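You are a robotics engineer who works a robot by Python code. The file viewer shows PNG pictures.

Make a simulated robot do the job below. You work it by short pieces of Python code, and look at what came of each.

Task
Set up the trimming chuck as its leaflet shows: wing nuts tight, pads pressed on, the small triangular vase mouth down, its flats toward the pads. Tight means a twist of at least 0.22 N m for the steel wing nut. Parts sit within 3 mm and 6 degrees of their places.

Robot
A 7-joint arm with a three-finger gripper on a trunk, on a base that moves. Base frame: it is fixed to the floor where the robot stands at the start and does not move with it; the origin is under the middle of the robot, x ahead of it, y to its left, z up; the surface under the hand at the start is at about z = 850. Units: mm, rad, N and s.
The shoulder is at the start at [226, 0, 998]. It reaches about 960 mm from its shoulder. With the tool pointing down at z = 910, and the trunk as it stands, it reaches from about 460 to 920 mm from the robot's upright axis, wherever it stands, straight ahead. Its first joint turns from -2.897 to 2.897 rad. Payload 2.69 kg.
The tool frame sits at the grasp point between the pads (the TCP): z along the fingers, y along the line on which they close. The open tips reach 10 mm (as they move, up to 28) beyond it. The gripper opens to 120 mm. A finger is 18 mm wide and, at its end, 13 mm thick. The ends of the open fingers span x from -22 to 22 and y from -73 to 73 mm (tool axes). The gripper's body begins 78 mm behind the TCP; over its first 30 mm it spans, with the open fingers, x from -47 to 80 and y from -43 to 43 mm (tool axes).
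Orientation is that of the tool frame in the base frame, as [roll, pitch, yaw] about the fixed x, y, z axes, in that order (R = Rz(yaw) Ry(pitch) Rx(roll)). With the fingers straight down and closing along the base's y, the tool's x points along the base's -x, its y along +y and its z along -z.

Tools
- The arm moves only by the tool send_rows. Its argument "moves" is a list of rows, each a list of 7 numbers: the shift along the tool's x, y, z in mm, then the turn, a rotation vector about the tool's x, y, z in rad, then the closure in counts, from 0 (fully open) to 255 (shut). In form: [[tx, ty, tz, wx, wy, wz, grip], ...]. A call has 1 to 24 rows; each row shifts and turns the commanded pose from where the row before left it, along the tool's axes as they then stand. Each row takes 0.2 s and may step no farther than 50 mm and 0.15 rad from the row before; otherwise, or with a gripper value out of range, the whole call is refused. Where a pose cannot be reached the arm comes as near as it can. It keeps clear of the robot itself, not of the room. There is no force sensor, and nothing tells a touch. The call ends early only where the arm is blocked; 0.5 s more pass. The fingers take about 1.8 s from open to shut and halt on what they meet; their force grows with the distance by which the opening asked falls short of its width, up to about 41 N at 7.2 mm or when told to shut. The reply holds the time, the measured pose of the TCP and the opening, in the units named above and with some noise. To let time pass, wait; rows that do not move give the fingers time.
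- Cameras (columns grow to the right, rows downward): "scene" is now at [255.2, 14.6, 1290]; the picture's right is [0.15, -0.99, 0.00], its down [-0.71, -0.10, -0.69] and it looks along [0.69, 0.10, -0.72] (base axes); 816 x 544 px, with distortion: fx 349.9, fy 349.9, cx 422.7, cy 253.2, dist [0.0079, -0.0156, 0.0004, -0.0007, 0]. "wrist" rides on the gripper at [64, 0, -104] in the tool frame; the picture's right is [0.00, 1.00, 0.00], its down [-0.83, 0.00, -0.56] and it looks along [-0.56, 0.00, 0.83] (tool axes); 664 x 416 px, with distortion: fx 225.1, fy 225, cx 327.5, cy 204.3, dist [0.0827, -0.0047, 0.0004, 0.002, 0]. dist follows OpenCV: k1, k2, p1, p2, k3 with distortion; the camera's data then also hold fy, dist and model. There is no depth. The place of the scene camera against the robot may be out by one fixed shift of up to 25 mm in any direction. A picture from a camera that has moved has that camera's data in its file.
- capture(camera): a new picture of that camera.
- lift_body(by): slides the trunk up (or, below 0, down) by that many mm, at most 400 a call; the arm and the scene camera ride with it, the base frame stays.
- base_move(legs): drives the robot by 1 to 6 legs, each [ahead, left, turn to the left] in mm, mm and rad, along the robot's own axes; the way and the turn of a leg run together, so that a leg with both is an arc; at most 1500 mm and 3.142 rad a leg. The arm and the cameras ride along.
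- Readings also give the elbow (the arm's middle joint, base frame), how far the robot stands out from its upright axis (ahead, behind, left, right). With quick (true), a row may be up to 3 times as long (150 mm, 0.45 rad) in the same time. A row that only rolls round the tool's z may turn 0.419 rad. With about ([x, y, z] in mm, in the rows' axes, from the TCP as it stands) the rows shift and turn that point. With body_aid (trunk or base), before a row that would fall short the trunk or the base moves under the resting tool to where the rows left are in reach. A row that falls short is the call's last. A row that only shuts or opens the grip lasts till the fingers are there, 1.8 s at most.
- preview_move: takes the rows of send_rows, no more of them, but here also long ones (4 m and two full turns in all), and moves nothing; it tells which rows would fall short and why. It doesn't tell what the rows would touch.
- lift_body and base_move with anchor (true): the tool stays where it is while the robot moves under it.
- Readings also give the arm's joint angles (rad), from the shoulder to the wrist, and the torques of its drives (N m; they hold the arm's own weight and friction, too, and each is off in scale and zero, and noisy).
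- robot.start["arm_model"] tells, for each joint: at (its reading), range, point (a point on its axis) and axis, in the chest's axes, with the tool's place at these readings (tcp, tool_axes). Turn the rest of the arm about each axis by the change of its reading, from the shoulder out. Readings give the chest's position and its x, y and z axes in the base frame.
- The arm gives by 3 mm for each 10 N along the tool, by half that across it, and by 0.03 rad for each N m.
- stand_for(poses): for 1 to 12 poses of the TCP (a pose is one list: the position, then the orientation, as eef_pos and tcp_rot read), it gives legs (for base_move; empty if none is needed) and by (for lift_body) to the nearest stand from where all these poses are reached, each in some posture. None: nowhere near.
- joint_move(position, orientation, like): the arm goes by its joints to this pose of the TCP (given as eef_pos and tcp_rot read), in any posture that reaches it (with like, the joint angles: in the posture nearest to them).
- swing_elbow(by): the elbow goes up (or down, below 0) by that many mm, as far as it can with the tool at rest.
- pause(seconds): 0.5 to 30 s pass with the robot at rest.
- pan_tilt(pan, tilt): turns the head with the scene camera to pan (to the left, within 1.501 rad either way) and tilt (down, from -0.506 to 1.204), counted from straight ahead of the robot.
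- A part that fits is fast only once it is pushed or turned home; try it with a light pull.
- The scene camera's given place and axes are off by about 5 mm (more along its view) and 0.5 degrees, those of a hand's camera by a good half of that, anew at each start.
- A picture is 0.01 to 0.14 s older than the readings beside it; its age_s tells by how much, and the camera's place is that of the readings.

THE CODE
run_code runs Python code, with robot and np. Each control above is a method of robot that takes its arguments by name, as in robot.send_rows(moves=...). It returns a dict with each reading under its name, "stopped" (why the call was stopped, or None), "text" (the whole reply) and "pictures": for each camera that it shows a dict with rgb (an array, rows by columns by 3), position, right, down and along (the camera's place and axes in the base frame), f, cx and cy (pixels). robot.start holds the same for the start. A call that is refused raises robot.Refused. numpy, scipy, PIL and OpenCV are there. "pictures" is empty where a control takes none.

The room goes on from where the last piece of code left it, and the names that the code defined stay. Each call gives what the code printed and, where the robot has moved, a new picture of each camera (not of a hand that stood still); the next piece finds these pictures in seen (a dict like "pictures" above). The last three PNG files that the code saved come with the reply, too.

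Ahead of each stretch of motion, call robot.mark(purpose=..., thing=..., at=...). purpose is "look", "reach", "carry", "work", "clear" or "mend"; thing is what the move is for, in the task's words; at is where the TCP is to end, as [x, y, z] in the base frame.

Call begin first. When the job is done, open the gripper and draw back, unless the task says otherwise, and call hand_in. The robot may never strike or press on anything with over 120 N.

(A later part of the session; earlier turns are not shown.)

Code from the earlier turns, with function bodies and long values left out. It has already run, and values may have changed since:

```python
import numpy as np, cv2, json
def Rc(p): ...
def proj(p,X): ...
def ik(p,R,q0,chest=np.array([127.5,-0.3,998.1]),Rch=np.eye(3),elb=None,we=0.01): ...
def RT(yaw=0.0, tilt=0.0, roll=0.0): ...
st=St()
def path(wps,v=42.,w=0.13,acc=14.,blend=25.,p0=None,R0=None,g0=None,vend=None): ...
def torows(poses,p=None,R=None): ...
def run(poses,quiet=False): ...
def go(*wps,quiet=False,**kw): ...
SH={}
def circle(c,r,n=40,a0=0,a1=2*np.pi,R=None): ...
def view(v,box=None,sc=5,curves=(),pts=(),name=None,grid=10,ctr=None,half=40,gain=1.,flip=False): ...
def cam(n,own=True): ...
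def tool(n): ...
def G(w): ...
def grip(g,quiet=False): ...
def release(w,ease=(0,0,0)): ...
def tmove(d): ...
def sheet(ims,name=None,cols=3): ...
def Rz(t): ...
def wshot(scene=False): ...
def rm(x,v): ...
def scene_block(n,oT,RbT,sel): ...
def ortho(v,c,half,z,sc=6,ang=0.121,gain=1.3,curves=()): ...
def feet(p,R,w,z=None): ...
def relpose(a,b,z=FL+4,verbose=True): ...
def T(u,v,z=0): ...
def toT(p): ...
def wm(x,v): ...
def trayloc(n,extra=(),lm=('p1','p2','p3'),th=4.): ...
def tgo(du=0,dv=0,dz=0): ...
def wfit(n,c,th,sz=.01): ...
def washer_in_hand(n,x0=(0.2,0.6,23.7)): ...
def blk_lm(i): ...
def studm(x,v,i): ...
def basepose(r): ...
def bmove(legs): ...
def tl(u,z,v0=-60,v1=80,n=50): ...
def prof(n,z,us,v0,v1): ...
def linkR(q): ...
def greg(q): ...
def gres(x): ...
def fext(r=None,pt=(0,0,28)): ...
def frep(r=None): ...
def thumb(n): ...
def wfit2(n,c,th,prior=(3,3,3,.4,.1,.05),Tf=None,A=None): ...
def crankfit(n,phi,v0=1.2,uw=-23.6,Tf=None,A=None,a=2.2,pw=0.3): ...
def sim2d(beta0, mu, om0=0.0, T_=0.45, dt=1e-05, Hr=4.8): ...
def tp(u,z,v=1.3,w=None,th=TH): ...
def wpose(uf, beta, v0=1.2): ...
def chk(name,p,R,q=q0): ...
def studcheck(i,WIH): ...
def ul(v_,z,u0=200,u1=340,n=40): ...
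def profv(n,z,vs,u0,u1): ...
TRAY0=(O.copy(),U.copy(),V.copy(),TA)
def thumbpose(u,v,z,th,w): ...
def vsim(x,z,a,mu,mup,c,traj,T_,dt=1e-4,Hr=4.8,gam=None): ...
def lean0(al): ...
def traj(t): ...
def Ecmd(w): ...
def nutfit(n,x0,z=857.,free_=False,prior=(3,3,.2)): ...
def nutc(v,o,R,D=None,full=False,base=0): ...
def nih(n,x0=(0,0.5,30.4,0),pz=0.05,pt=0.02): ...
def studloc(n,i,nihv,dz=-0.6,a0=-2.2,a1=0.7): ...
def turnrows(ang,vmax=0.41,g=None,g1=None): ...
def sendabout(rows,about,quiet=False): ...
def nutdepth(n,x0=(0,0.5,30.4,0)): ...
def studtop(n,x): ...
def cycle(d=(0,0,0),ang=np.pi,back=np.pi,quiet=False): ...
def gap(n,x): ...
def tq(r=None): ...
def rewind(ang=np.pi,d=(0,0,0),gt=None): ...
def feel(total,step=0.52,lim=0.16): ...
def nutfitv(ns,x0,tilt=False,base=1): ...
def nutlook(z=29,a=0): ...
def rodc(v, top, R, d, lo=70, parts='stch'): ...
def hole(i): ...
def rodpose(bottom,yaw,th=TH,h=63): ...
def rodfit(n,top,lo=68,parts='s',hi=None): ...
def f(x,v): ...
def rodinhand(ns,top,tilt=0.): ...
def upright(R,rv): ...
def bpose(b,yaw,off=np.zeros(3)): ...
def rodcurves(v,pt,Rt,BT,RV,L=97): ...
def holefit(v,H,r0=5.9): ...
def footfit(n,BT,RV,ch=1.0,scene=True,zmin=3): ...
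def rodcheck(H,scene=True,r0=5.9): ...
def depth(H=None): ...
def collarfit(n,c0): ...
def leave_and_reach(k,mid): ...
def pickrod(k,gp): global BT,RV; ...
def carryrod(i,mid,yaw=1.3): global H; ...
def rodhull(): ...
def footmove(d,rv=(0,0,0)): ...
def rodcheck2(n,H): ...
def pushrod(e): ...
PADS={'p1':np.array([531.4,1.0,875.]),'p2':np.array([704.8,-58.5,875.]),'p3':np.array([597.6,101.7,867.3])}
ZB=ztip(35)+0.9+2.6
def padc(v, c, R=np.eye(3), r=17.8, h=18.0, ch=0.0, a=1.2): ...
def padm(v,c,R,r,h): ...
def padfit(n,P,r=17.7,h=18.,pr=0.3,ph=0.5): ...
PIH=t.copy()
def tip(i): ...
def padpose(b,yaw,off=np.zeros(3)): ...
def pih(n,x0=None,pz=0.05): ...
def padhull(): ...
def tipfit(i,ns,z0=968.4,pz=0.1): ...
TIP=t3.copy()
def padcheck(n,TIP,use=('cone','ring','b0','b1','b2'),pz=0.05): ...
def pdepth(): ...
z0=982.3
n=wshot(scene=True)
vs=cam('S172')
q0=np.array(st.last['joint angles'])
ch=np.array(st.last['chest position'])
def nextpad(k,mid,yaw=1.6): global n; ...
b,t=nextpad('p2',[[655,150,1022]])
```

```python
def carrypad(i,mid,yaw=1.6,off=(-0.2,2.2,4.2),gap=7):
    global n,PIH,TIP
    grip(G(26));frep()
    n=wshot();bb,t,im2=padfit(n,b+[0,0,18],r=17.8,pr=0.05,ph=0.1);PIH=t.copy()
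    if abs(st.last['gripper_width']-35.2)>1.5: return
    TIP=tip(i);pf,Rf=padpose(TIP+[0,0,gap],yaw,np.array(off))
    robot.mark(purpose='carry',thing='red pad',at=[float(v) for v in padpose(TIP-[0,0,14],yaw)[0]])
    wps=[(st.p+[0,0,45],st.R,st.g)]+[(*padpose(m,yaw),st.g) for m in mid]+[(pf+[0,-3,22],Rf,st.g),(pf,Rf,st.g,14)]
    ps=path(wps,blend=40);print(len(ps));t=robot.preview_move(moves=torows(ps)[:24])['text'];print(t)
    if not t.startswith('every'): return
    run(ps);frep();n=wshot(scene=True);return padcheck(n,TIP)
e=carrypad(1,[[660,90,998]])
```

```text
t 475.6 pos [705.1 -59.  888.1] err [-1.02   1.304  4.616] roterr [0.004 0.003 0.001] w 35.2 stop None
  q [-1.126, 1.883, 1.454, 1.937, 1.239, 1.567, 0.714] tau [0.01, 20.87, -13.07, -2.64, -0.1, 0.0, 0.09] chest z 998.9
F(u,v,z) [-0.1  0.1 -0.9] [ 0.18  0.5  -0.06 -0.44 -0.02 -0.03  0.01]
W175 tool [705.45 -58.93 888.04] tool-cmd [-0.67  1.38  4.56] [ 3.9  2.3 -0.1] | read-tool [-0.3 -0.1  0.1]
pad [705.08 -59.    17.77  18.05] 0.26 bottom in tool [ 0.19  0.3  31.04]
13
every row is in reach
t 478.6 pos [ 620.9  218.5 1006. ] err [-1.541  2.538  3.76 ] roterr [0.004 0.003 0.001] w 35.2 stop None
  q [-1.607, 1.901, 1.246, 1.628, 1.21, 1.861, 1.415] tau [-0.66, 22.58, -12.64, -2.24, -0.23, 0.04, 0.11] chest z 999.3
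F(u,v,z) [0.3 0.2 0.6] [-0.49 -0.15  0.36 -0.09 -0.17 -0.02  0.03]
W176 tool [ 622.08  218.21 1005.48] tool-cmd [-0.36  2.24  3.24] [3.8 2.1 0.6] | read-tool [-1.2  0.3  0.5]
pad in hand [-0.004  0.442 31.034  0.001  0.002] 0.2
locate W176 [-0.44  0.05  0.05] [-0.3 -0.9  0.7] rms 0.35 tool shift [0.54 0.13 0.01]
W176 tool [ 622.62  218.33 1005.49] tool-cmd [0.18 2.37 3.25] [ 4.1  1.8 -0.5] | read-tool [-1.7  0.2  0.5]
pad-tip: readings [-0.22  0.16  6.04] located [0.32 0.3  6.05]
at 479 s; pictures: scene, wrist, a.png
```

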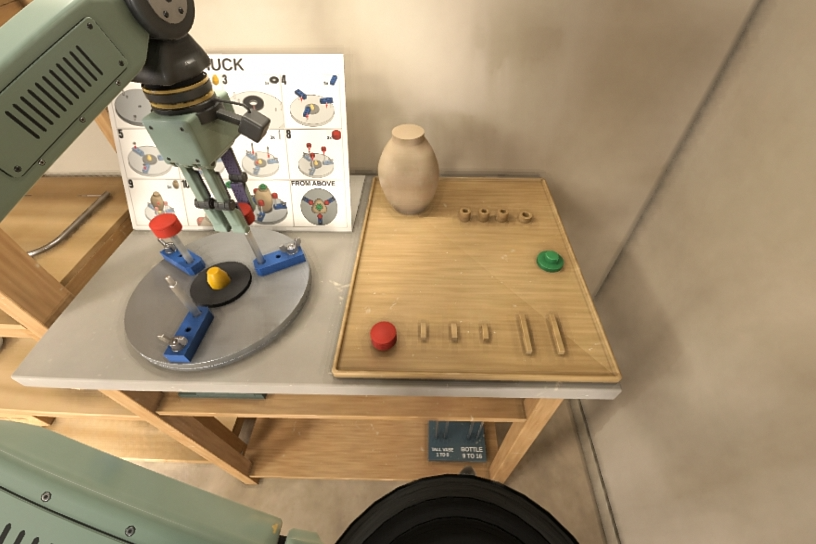

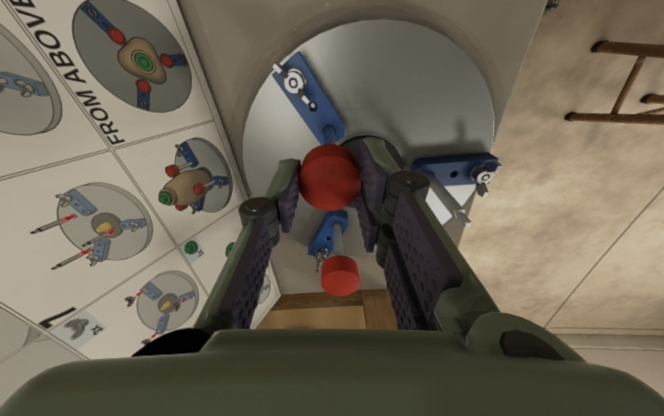

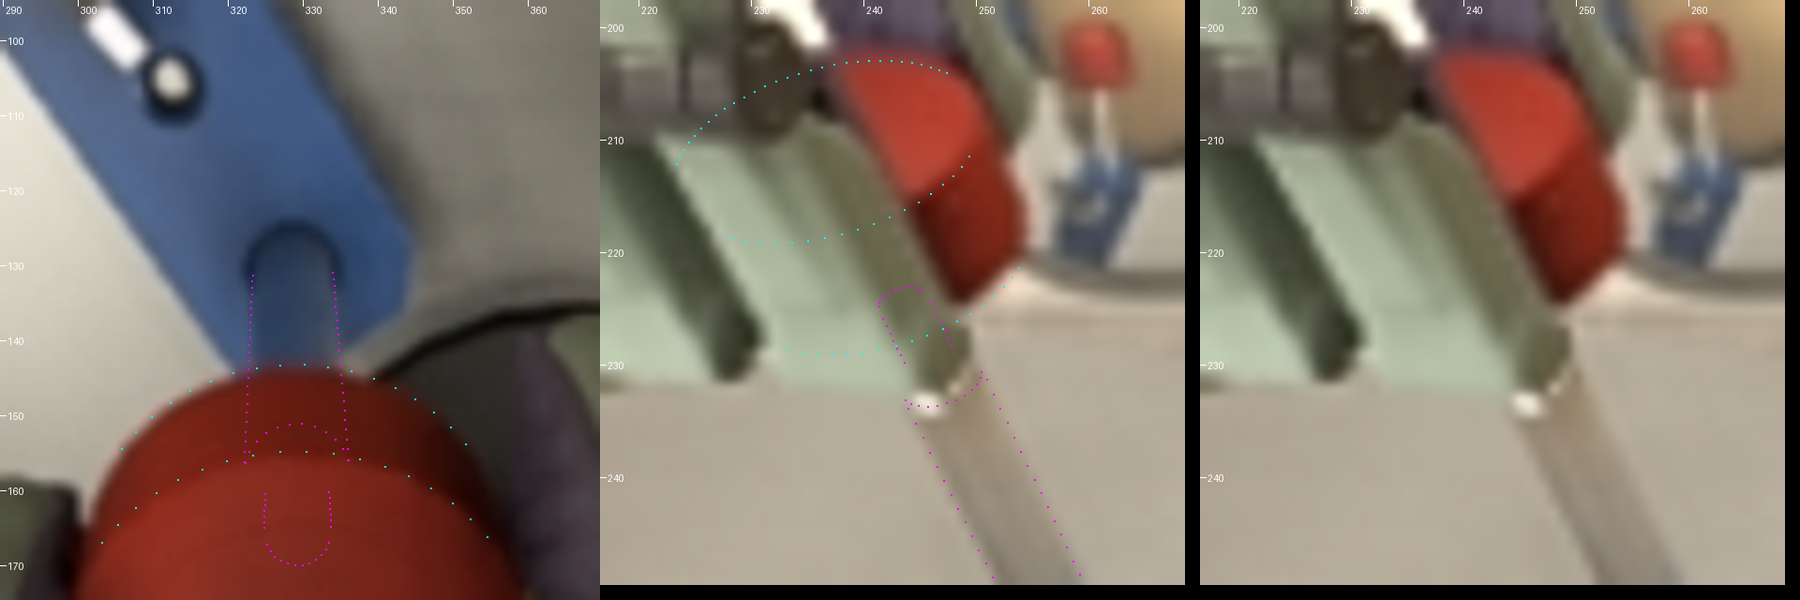

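```python
def presspad(e,dyaw=0.):
    robot.mark(purpose='work',thing='red pad',at=[float(v) for v in np.r_[TIP[:2],954+PIH[2]]])
    p=st.p+[-e[0]*0.8,-e[1]*0.8,-1.5]
    go((p,st.R,st.g),(st.p+[-e[0]*0.8,-e[1]*0.8,-e[2]-4.5],st.R,st.g),v=3.5,acc=3,blend=0.5,quiet=True);z,F=pdepth()
    if F[2]>5 or z<3: return None
    z0=st.p[2]-(14.3-z);b=st.p+st.R@PIH;R=Rz(dyaw)@st.R;p=b-R@PIH
    go((np.r_[p[:2],z0-3],R,st.g),v=4,acc=3,quiet=True);z,F=pdepth()
    if z<12.5: return None
    z0=st.p[2]+F[2]/2.8
    go((np.r_[p[:2],z0-14.5],R,st.g),v=4,acc=3,quiet=True);z,F=pdepth()
    return z0
z0=presspad(e,-0.5);print(z0)
n=wshot(scene=True);e=padcheck(n,TIP,pz=2)
```

```text
pad bottom [620.32 217.03 963.66] below tip 4.74 cmd z 991.69 F [-0.3 -0.5  0.5] w 35.2
pad bottom [620.65 217.84 955.56] below tip 12.84 cmd z 979.13 F [-0.4 -0.2  5.6] w 35.2
pad bottom [620.41 216.77 953.66] below tip 14.74 cmd z 966.62 F [-0.8  1.5 40.1] w 35.2
981.1227569961943
W177 tool [620.74 217.41 985.4 ] tool-cmd [-1.5   1.85 18.78] [ 7.3 -6.1 -1.5] | read-tool [-0.1 -0.8 -0.7]
pad in hand [-0.226  0.347 31.613  0.001  0.003] 0.18
locate W177 [-0.66  0.19  0.34] [-2.4 -0.   0.5] rms 0.43 tool shift [ 0.86  0.23 -0.01]
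W177 tool [621.6  217.64 985.39] tool-cmd [-0.64  2.08 18.77] [ 9.7 -7.  -2. ] | read-tool [-1.  -1.  -0.7]
pad-tip: readings [ -1.37  -0.36 -14.04] located [ -0.48  -0.06 -14.05]
at 482 s; pictures: scene, wrist, a.png
```

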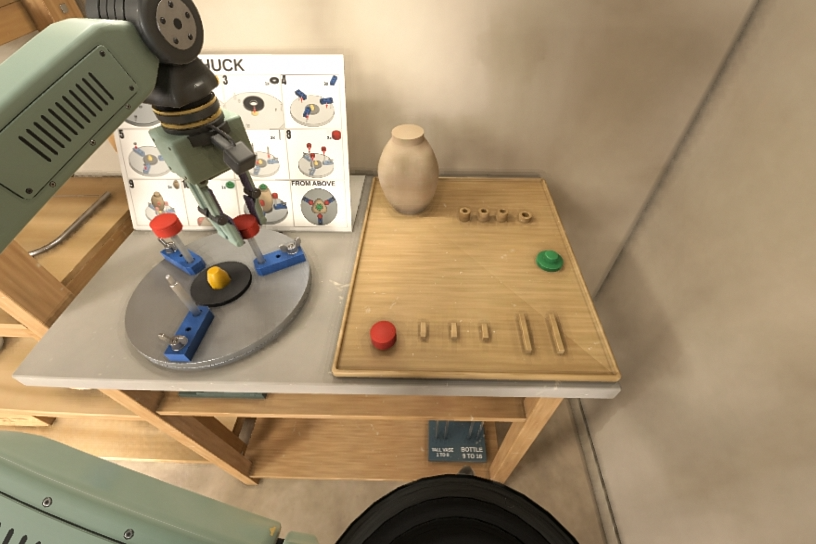

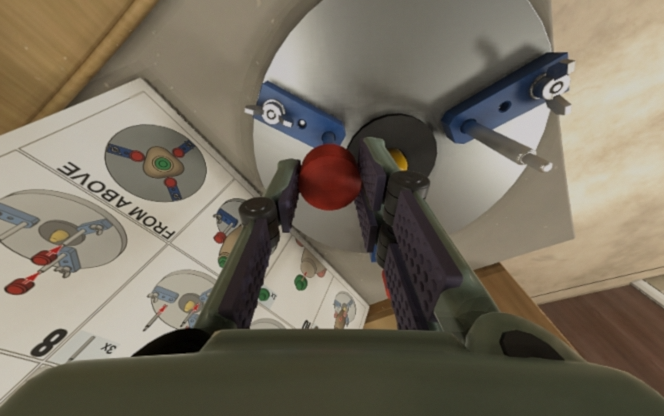

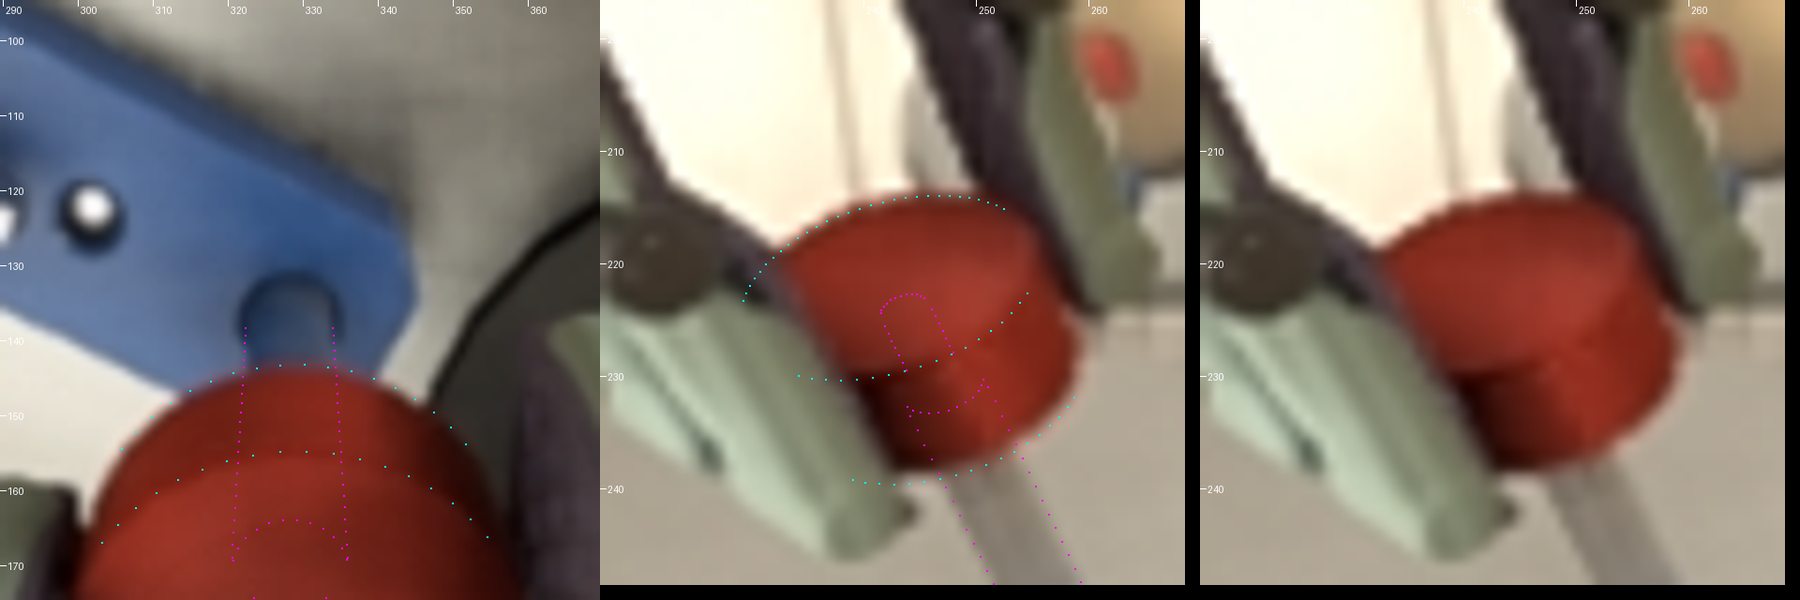

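```python
z0=980.7
go((np.r_[st.p[:2],z0+12.3],st.R,st.g),v=7,acc=4,quiet=True);z,F=pdepth()
n=wshot(scene=True);e=padcheck(n,TIP,pz=2)
```

```text
pad bottom [620.49 217.73 966.36] below tip 2.04 cmd z 993.0 F [ 0.   1.9 -2.2] w 35.2
W178 tool [621.55 217.9  997.36] tool-cmd [-0.69  2.34  4.36] [1.7 2.2 1. ] | read-tool [-0.7 -0.2  0. ]
pad in hand [-0.226  0.359 31.606  0.001  0.003] 0.18
locate W178 [-0.7   0.22 -0.2 ] [-2.9 -0.4  1.6] rms 0.39 tool shift [ 0.82 -0.01  0.47]
W178 tool [622.38 217.89 997.83] tool-cmd [0.14 2.33 4.83] [ 4.6  1.5 -0.5] | read-tool [-1.5 -0.2 -0.4]
pad-tip: readings [-0.82 -0.04 -2.07] located [ 0.03  0.03 -1.6 ]
at 484 s; pictures: scene, wrist, a.png
```

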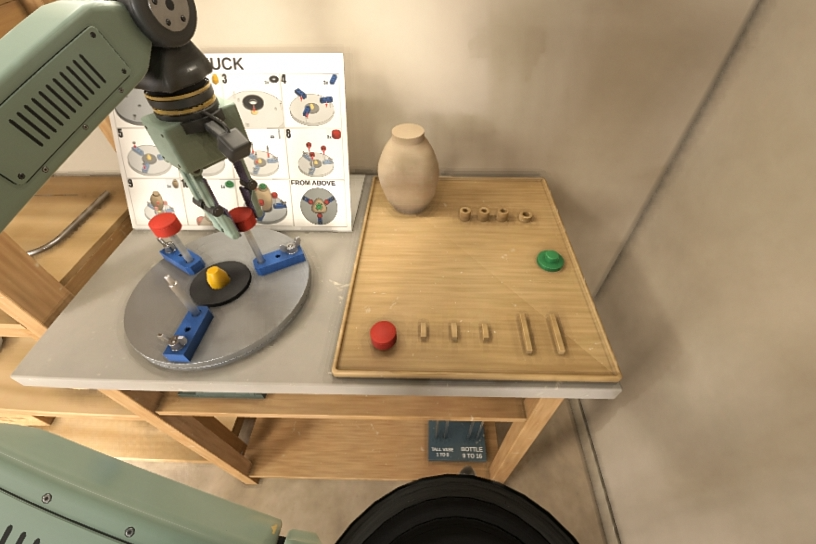

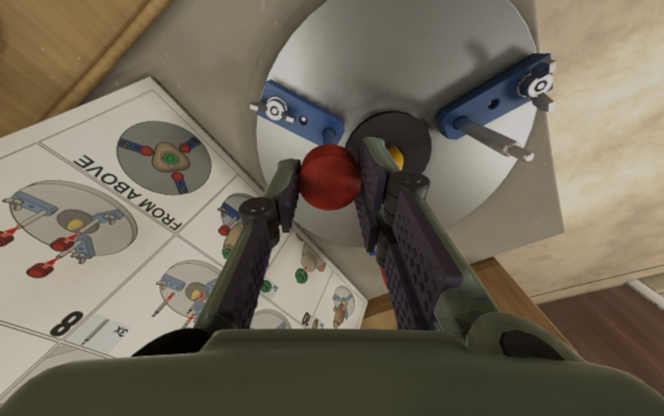

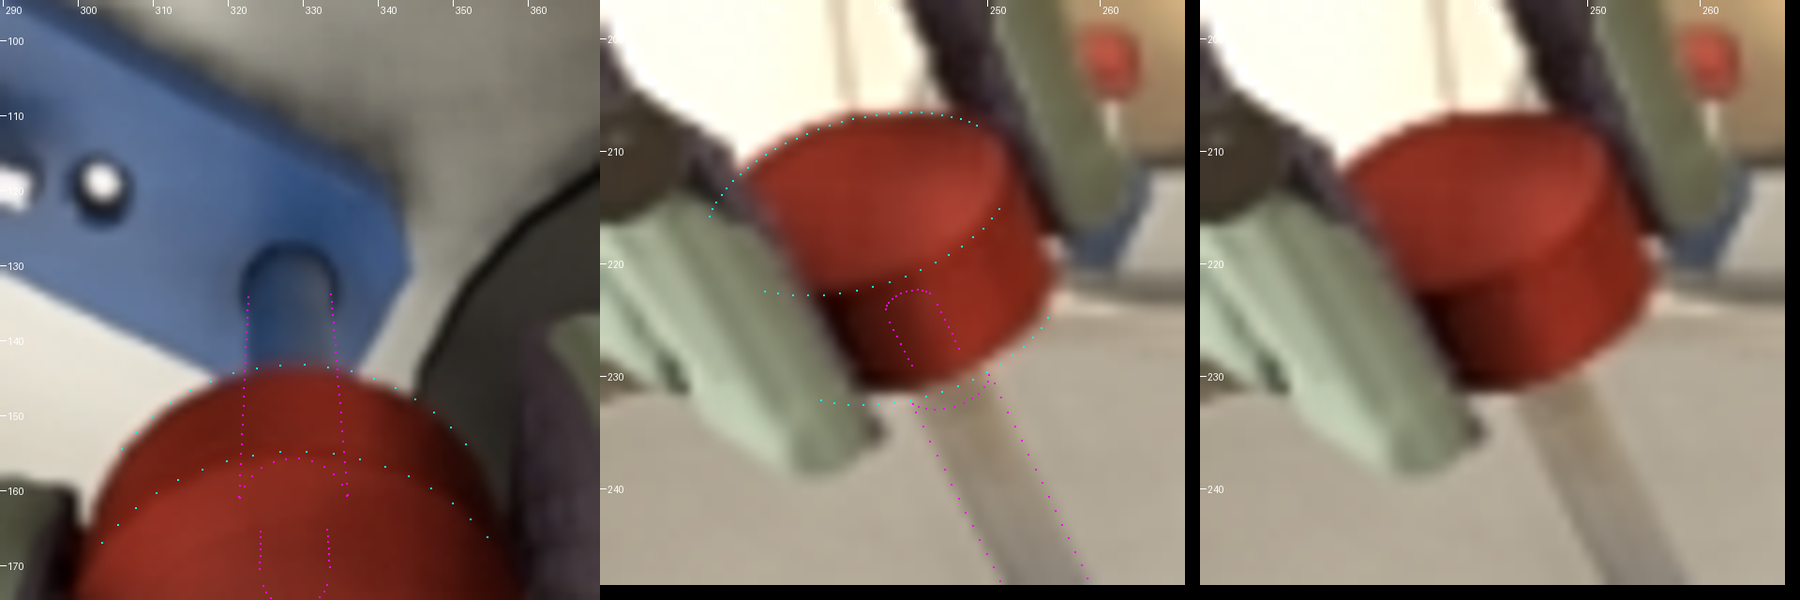

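```python
go((np.r_[st.p[:2],z0-2.0],st.R,st.g),v=5,acc=3,quiet=True);z,F=pdepth()
if z>12.5: b,t=nextpad('p1',[[585,120,1015]],yaw=1.25)
```

```text
pad bottom [621.42 217.09 954.16] below tip 14.24 cmd z 978.7 F [-0.8  0.4  9.4] w 35.2
11
every row is in reach
t 488.3 pos [532.1   2.3 921.2] err [-0.1    2.5    4.501] roterr [-0.     0.003  0.002] w 50.1 stop None
  q [-1.677, 1.878, 1.152, 2.374, 1.058, 1.627, 1.115] tau [0.07, 14.79, -10.39, -3.9, -0.12, 0.15, 0.07] chest z 998.1
W179 tool [531.35   2.29 921.48] tool-cmd [-0.85  2.49  4.78] [-0.1  2.7  1.3] | read-tool [ 0.8  0.  -0.3]
pad [530.54   0.94  17.73  18.03] 0.2 bottom in tool [ 1.47  0.18 64.48]
t 489.9 pos [531.1   0.2 887.3] err [-0.702  2.215  3.586] roterr [-0.     0.003  0.002] w 45.1 stop None
  q [-1.669, 1.845, 1.237, 2.419, 1.138, 1.578, 1.091] tau [-0.05, 15.22, -9.84, -3.14, -0.05, 0.13, 0.13] chest z 998.1
F(u,v,z) [ 0.1 -0.2  0.5] [ 0.12 -0.12  0.1   0.12  0.04  0.09  0.05]
W180 tool [531.66  -0.16 887.25] tool-cmd [-0.14  1.86  3.53] [0.3 3.4 1.5] | read-tool [-0.6  0.4  0.1]
pad [531.02   0.22  17.59  17.99] 0.24 bottom in tool [-0.18  0.63 30.25]
at 490 s; pictures: scene, wrist, a.png
```

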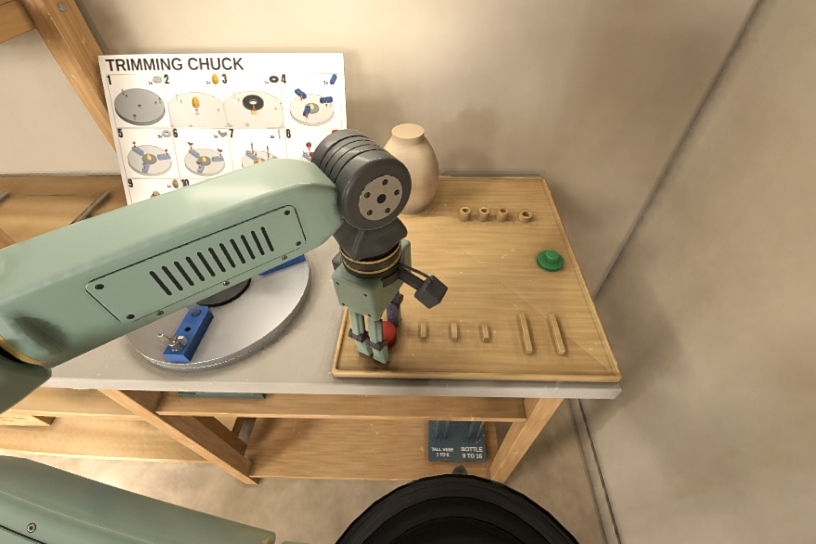

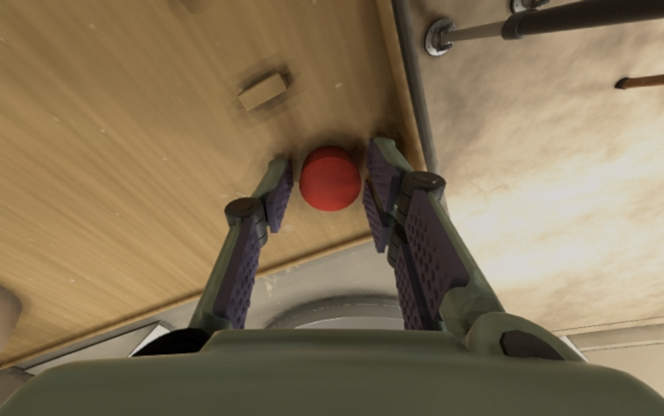

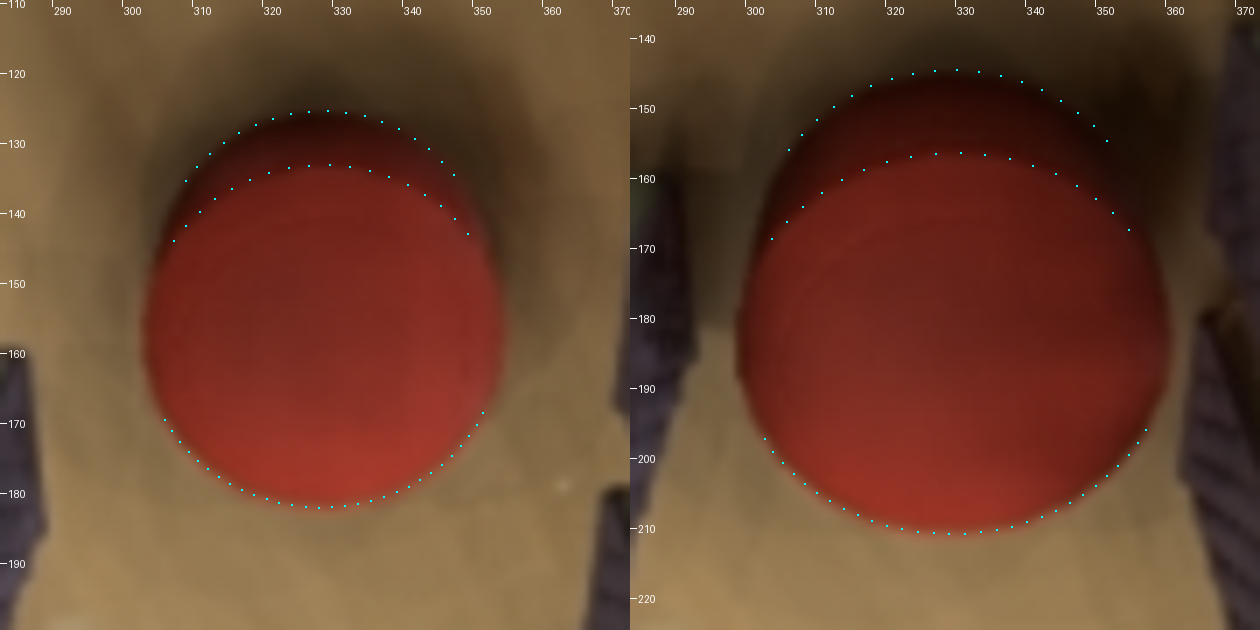

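```python
e=carrypad(0,[[524,135,998]],yaw=1.25,off=(-0.2,2.0,4.0))
```

```text
t 490.9 pos [531.1   0.3 887.3] err [-0.702  2.315  3.586] roterr [0.    0.005 0.004] w 35.6 stop None
  q [-1.669, 1.845, 1.237, 2.419, 1.138, 1.578, 1.091] tau [-0.13, 15.5, -10.26, -3.42, -0.06, 0.08, 0.06] chest z 998.1
F(u,v,z) [-0.  -0.1 -1.2] [ 0.04  0.16 -0.32 -0.16  0.03  0.04 -0.02]
W181 tool [531.7   -0.11 887.24] tool-cmd [-0.1   1.9   3.53] [0.6 4.4 2.6] | read-tool [-0.6  0.4  0.1]
pad [531.36   0.05  17.56  18.  ] 0.29 bottom in tool [-0.07  0.25 30.24]
12
every row is in reach
t 493.8 pos [ 515.6  261.6 1005.7] err [-0.375  0.733  4.057] roterr [0.    0.005 0.002] w 35.6 stop None
  q [-1.909, 1.883, 1.182, 1.756, 1.175, 1.878, 1.92] tau [-0.34, 21.3, -12.65, -2.53, 0.08, -0.04, 0.04] chest z 998.0
F(u,v,z) [-0.4 -0.5  0.1] [-0.17  0.09  0.08 -0.06  0.13 -0.11 -0.04]
W182 tool [ 514.8   262.75 1005.61] tool-cmd [-1.17  1.88  3.97] [0.2 4.9 1.4] | read-tool [ 0.8 -1.1  0.1]
pad in hand [-0.838  0.271 31.487  0.002  0.002] 0.92
locate W182 [1.12 0.3  0.15] [-1.8 -5.7  0.5] rms 0.34 tool shift [-0.27  0.62  0.16]
W182 tool [ 514.54  263.37 1005.77] tool-cmd [-1.44  2.5   4.13] [ 0.6  0.2 -2.2] | read-tool [ 1.1 -1.8 -0.1]
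pad-tip: readings [-1.12 -0.12  6.97] located [-1.24  0.52  7.13]
at 494 s; pictures: scene, wrist, a.png
```

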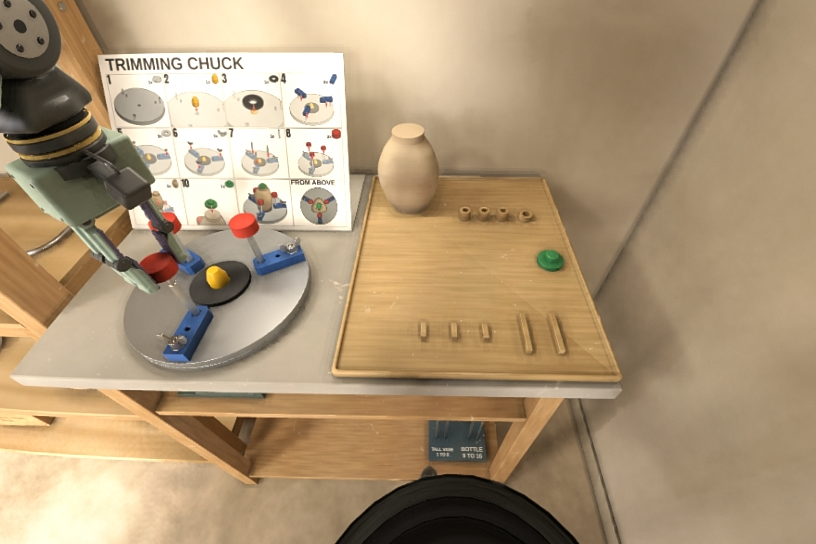

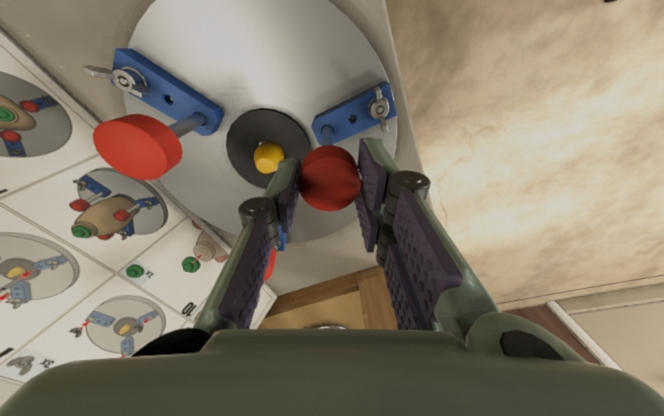

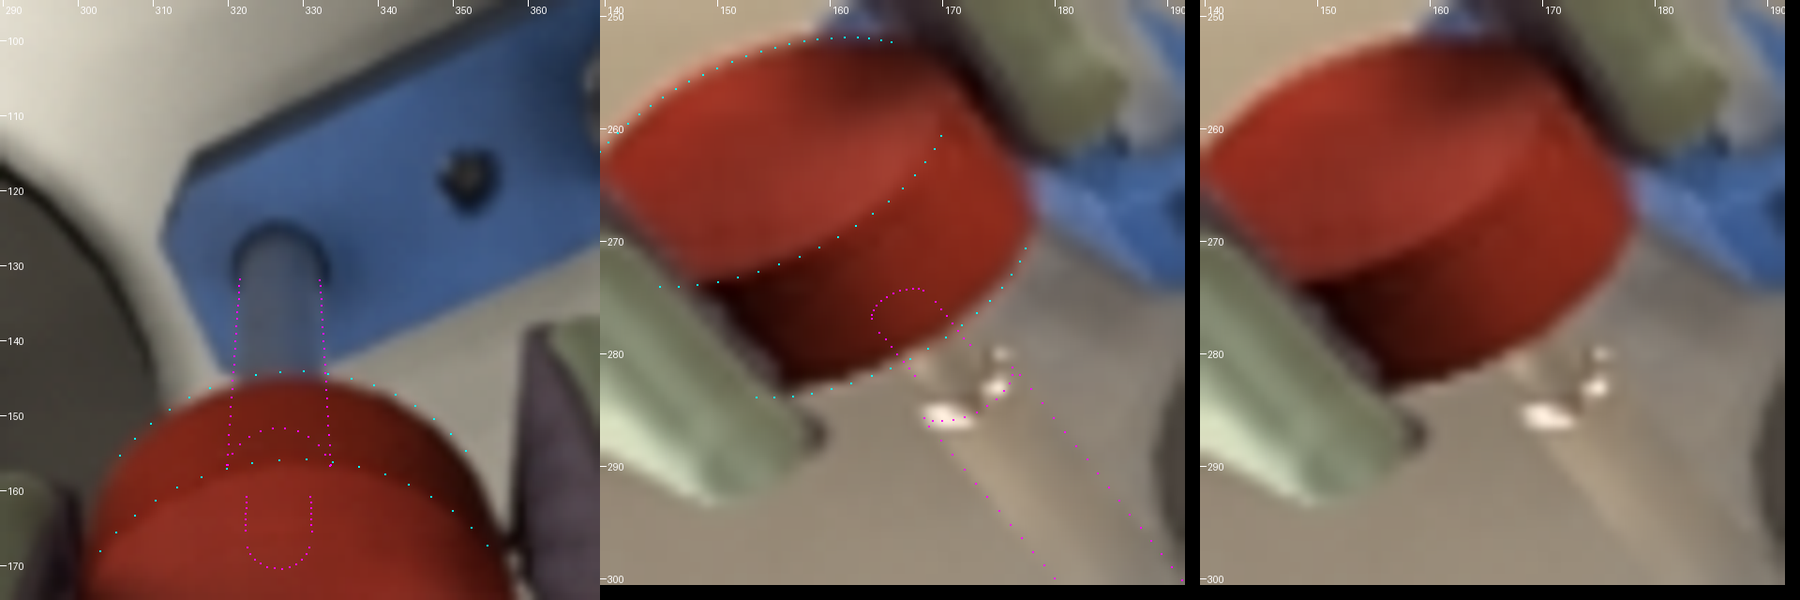

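```python
x,im=pih(n,pz=3);PIH=np.array([x[0]+0.15,x[1],x[2]-0.3]);print(PIH)
pt,Rt=tool(n);e=pt+Rt@PIH-TIP;print(e)
z0=presspad(e*[1,0.9,1],0.);print(z0)
n=wshot(scene=True);e=padcheck(n,TIP,pz=2)
```

```text
pad in hand [-1.21   0.302 32.175  0.002  0.   ] 0.18
[-1.06   0.302 31.875]
[-0.983  1.476  5.495]
pad bottom [516.1  262.92 963.23] below tip 5.17 cmd z 991.65 F [-0.2 -0.5  2. ] w 35.6
pad bottom [514.69 262.62 953.73] below tip 14.67 cmd z 979.52 F [-1.7 -0.7  7.2] w 35.6
pad bottom [514.86 262.43 953.43] below tip 14.97 cmd z 967.59 F [-2.3 -0.2 40.5] w 35.6
982.094675915117
W183 tool [515.17 261.32 985.96] tool-cmd [-1.59  1.52 18.36] [7.  2.  3.5] | read-tool [-0.3 -0.2 -0.7]
pad in hand [-1.182  0.304 32.085  0.003  0.003] 0.2
locate W183 [ 0.39 -0.33  0.47] [-2.9 -5.9  0.3] rms 0.41 tool shift [ 0.37  0.17 -0.39]
W183 tool [515.54 261.5  985.57] tool-cmd [-1.22  1.69 17.97] [ 8.3 -3.3 -0.1] | read-tool [-0.6 -0.4 -0.3]
pad-tip: readings [ -0.41  -0.37 -14.31] located [  0.13  -0.15 -14.7 ]
at 497 s; pictures: scene, wrist, a.png
```

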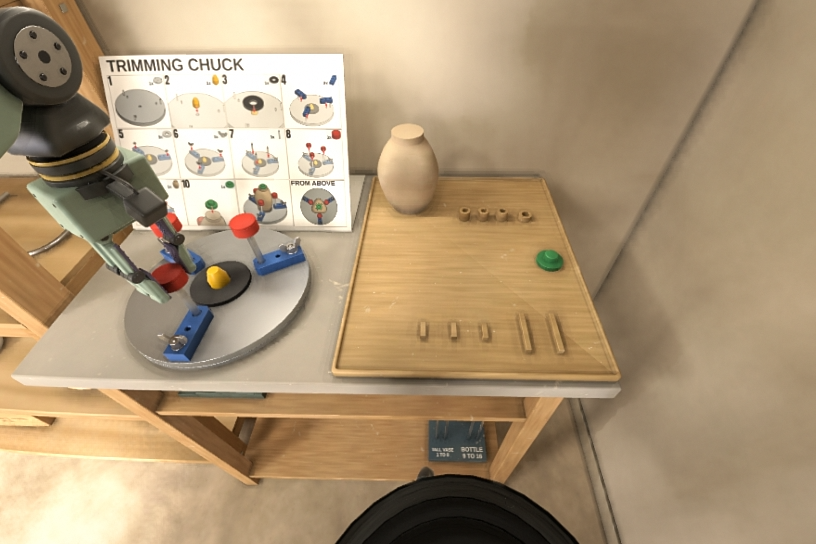

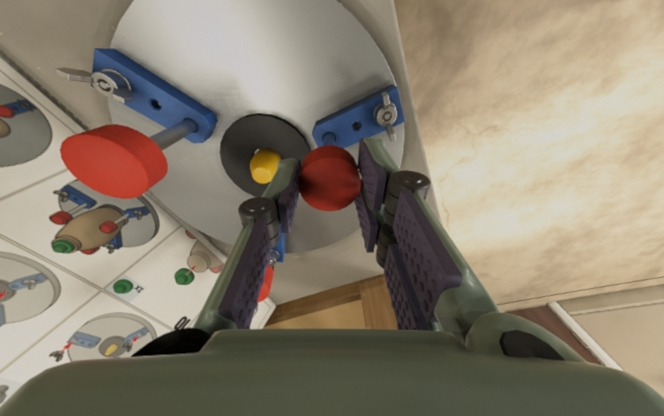

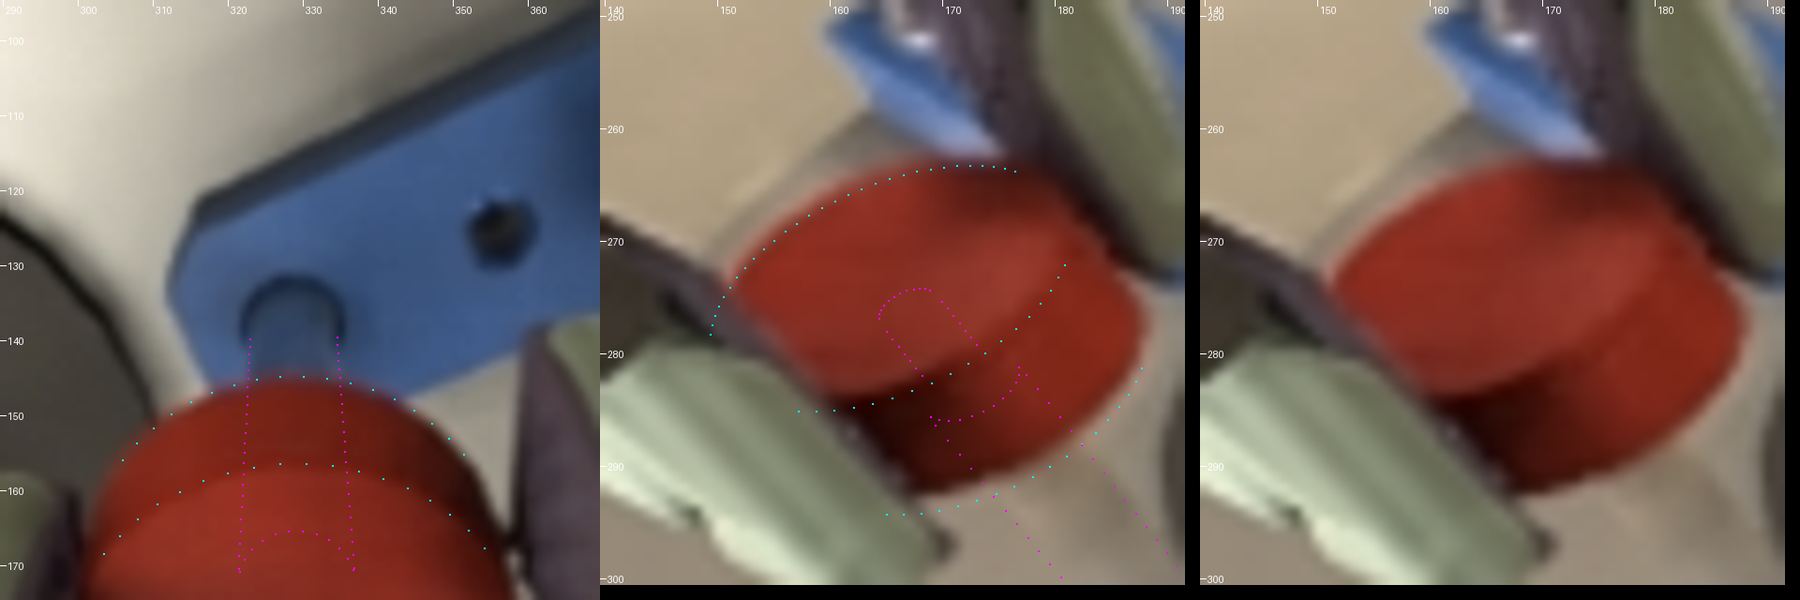

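```python
z0=981.7
go((np.r_[st.p[:2]+[0.1,0],z0+12.5],st.R,st.g),v=7,acc=4,quiet=True);z,F=pdepth()
n=wshot(scene=True);e=padcheck(n,TIP,pz=2)
```

```text
pad bottom [516.11 262.85 966.52] below tip 1.88 cmd z 994.2 F [-1.1 -0.3 -1.9] w 35.6
W184 tool [516.42 261.69 998.37] tool-cmd [-0.44  1.89  4.17] [-1.9  6.5  2. ] | read-tool [-0.2  0.1  0. ]
pad in hand [-1.192  0.301 32.109  0.003  0.004] 0.19
locate W184 [ 1.43 -0.01  0.48] [-3.1 -5.6 -0.2] rms 0.37 tool shift [-0.56  0.77 -0.2 ]
W184 tool [515.87 262.46 998.16] tool-cmd [-0.99  2.66  3.96] [-0.5  0.9 -0.9] | read-tool [ 0.3 -0.7  0.2]
pad-tip: readings [ 0.7  -0.28 -1.91] located [ 0.32  0.54 -2.11]
at 498 s; pictures: scene, wrist, a.png
```

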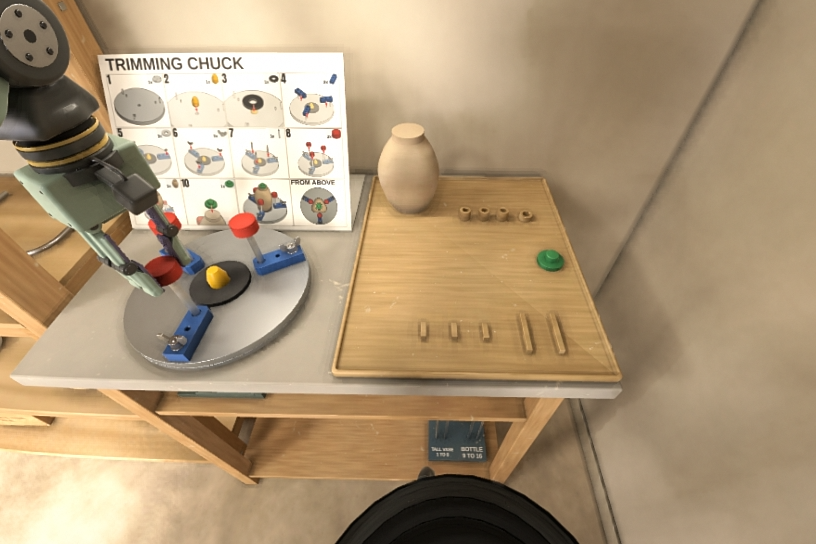

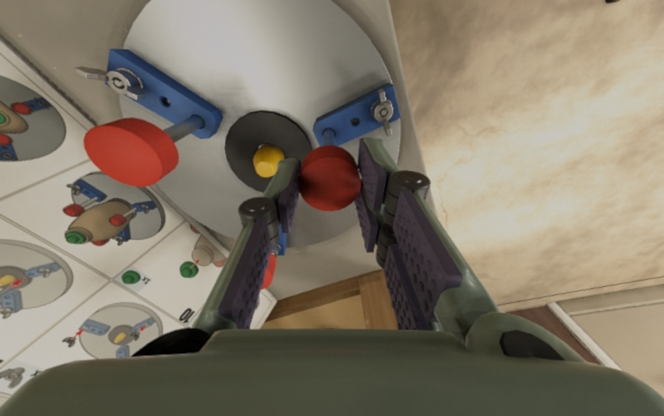

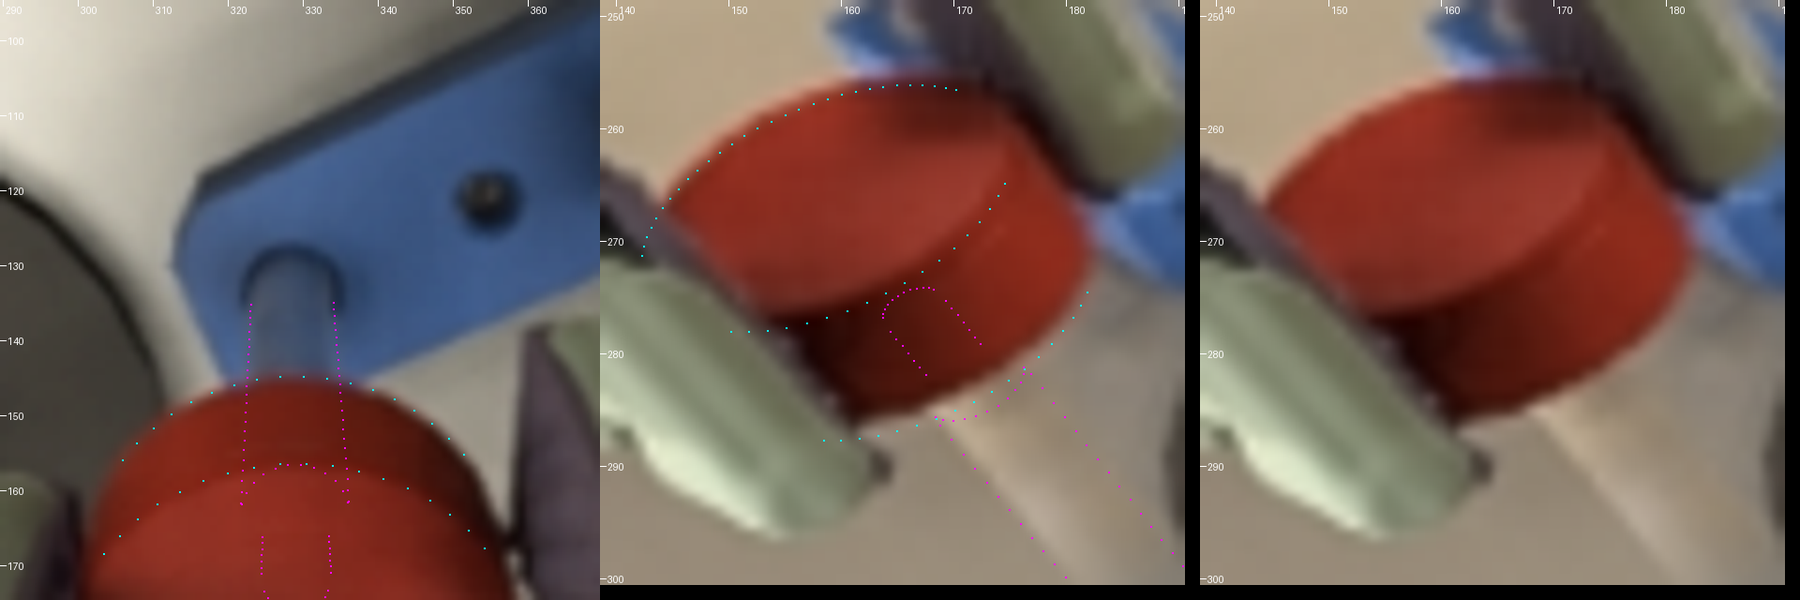

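```python
go((np.r_[st.p[:2],z0-2.0],st.R,st.g),v=5,acc=3,quiet=True);z,F=pdepth()
c0=np.array([838,13,935.]);good=[]
for k in SH:
    try: v=cam(k)
    except Exception as e: continue
    P=np.vstack([circle([838,13,z],r,8) for z,r in ((860,30),(935,55),(1005,28))])
    c=(P-v['position'])@Rc(v)
    if (c[:,2]<20).any(): continue
    uv=proj(v,P);ang=np.hypot(c[:,0],c[:,1])/c[:,2];H_,W_=v['rgb'].shape[:2]
    ins=(uv[:,0]>3)&(uv[:,0]<W_-3)&(uv[:,1]>3)&(uv[:,1]<(325 if k[0]=='W' else H_))&(ang<1.9)
    d=c0-v['position']
    if ins.mean()>0.6: good.append((k,round(float(ins.mean()),2),v['position'].round(0).tolist(),round(float(np.linalg.norm(d))),round(float(np.degrees(np.arctan2(-d[1],-d[0]))))))
last=None
for g in good:
    if g[0][0]=='S' and last is not None and np.linalg.norm(np.array(g[2])-last)<15: continue
    if g[0][0]=='S': last=np.array(g[2])
    print(g)
```

```text
pad bottom [515.93 263.11 954.23] below tip 14.17 cmd z 979.7 F [-2.5 -0.5  6.2] w 35.6
('S0', 1.0, [249.0, 18.0, 1298.0], 692, 180)
('W1', 0.67, [479.0, 191.0, 1133.0], 447, 154)
('W2', 0.75, [510.0, 329.0, 1100.0], 484, 136)
('W3', 1.0, [673.0, -185.0, 1104.0], 308, -130)
('S62', 1.0, [175.0, 18.0, 1298.0], 756, 180)
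('S82', 1.0, [281.0, -92.0, 1299.0], 673, -169)
('W133', 1.0, [770.0, -123.0, 1122.0], 241, -116)
('W144', 1.0, [664.0, -118.0, 1022.0], 234, -143)
('W145', 0.67, [700.0, -111.0, 975.0], 190, -138)
('W146', 0.67, [700.0, -111.0, 976.0], 190, -138)
('W151', 1.0, [671.0, -150.0, 1021.0], 249, -136)
('W157', 1.0, [675.0, -185.0, 1023.0], 271, -129)
at 500 s; pictures: scene, wrist
```

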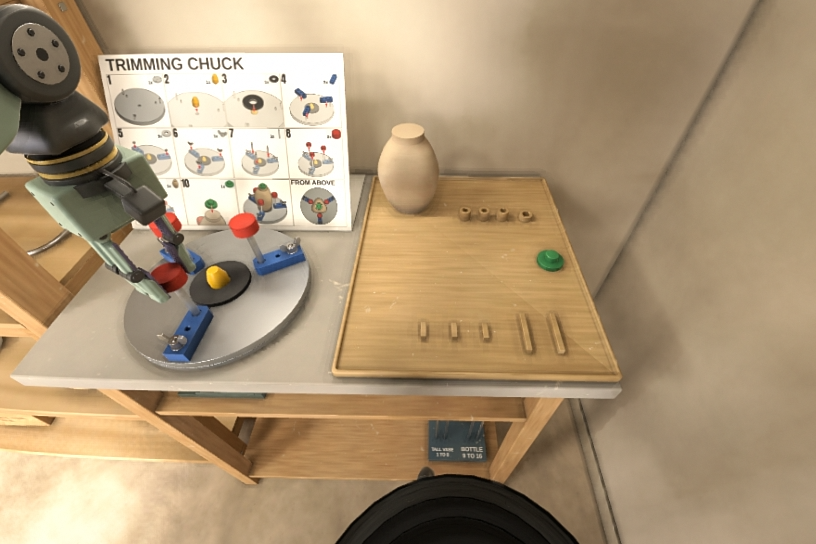

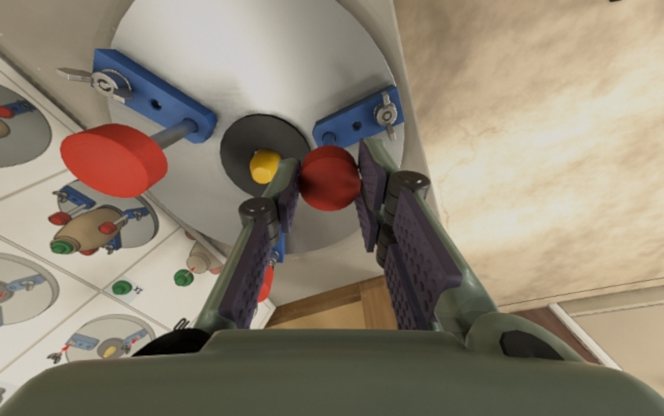

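```python
ims=[]
for k in ['S0','S62','S166','W1','W2','W3','W133','W144','W151','W157','W130','W109']:
    v=cam(k);P=np.vstack([circle([838,13,z],r,16) for z,r in ((857,35),(935,62),(1010,33))]);uv=proj(v,P);H_,W_=v['rgb'].shape[:2]
    uv=np.clip(uv,[0,0],[W_,H_]);x0,y0=np.maximum(uv.min(0)-8,0);x1,y1=np.minimum(uv.max(0)+8,[W_,H_]);sc=min(445/(x1-x0),590/(y1-y0))
    ims.append(view(v,(int(x0),int(y0),int(x1),int(y1)),sc,grid=20,gain=1.2 if k[0]=='W' else 1))
sheet(ims,'a.png',4)
```

```text
at 500 s; pictures: a.png
```

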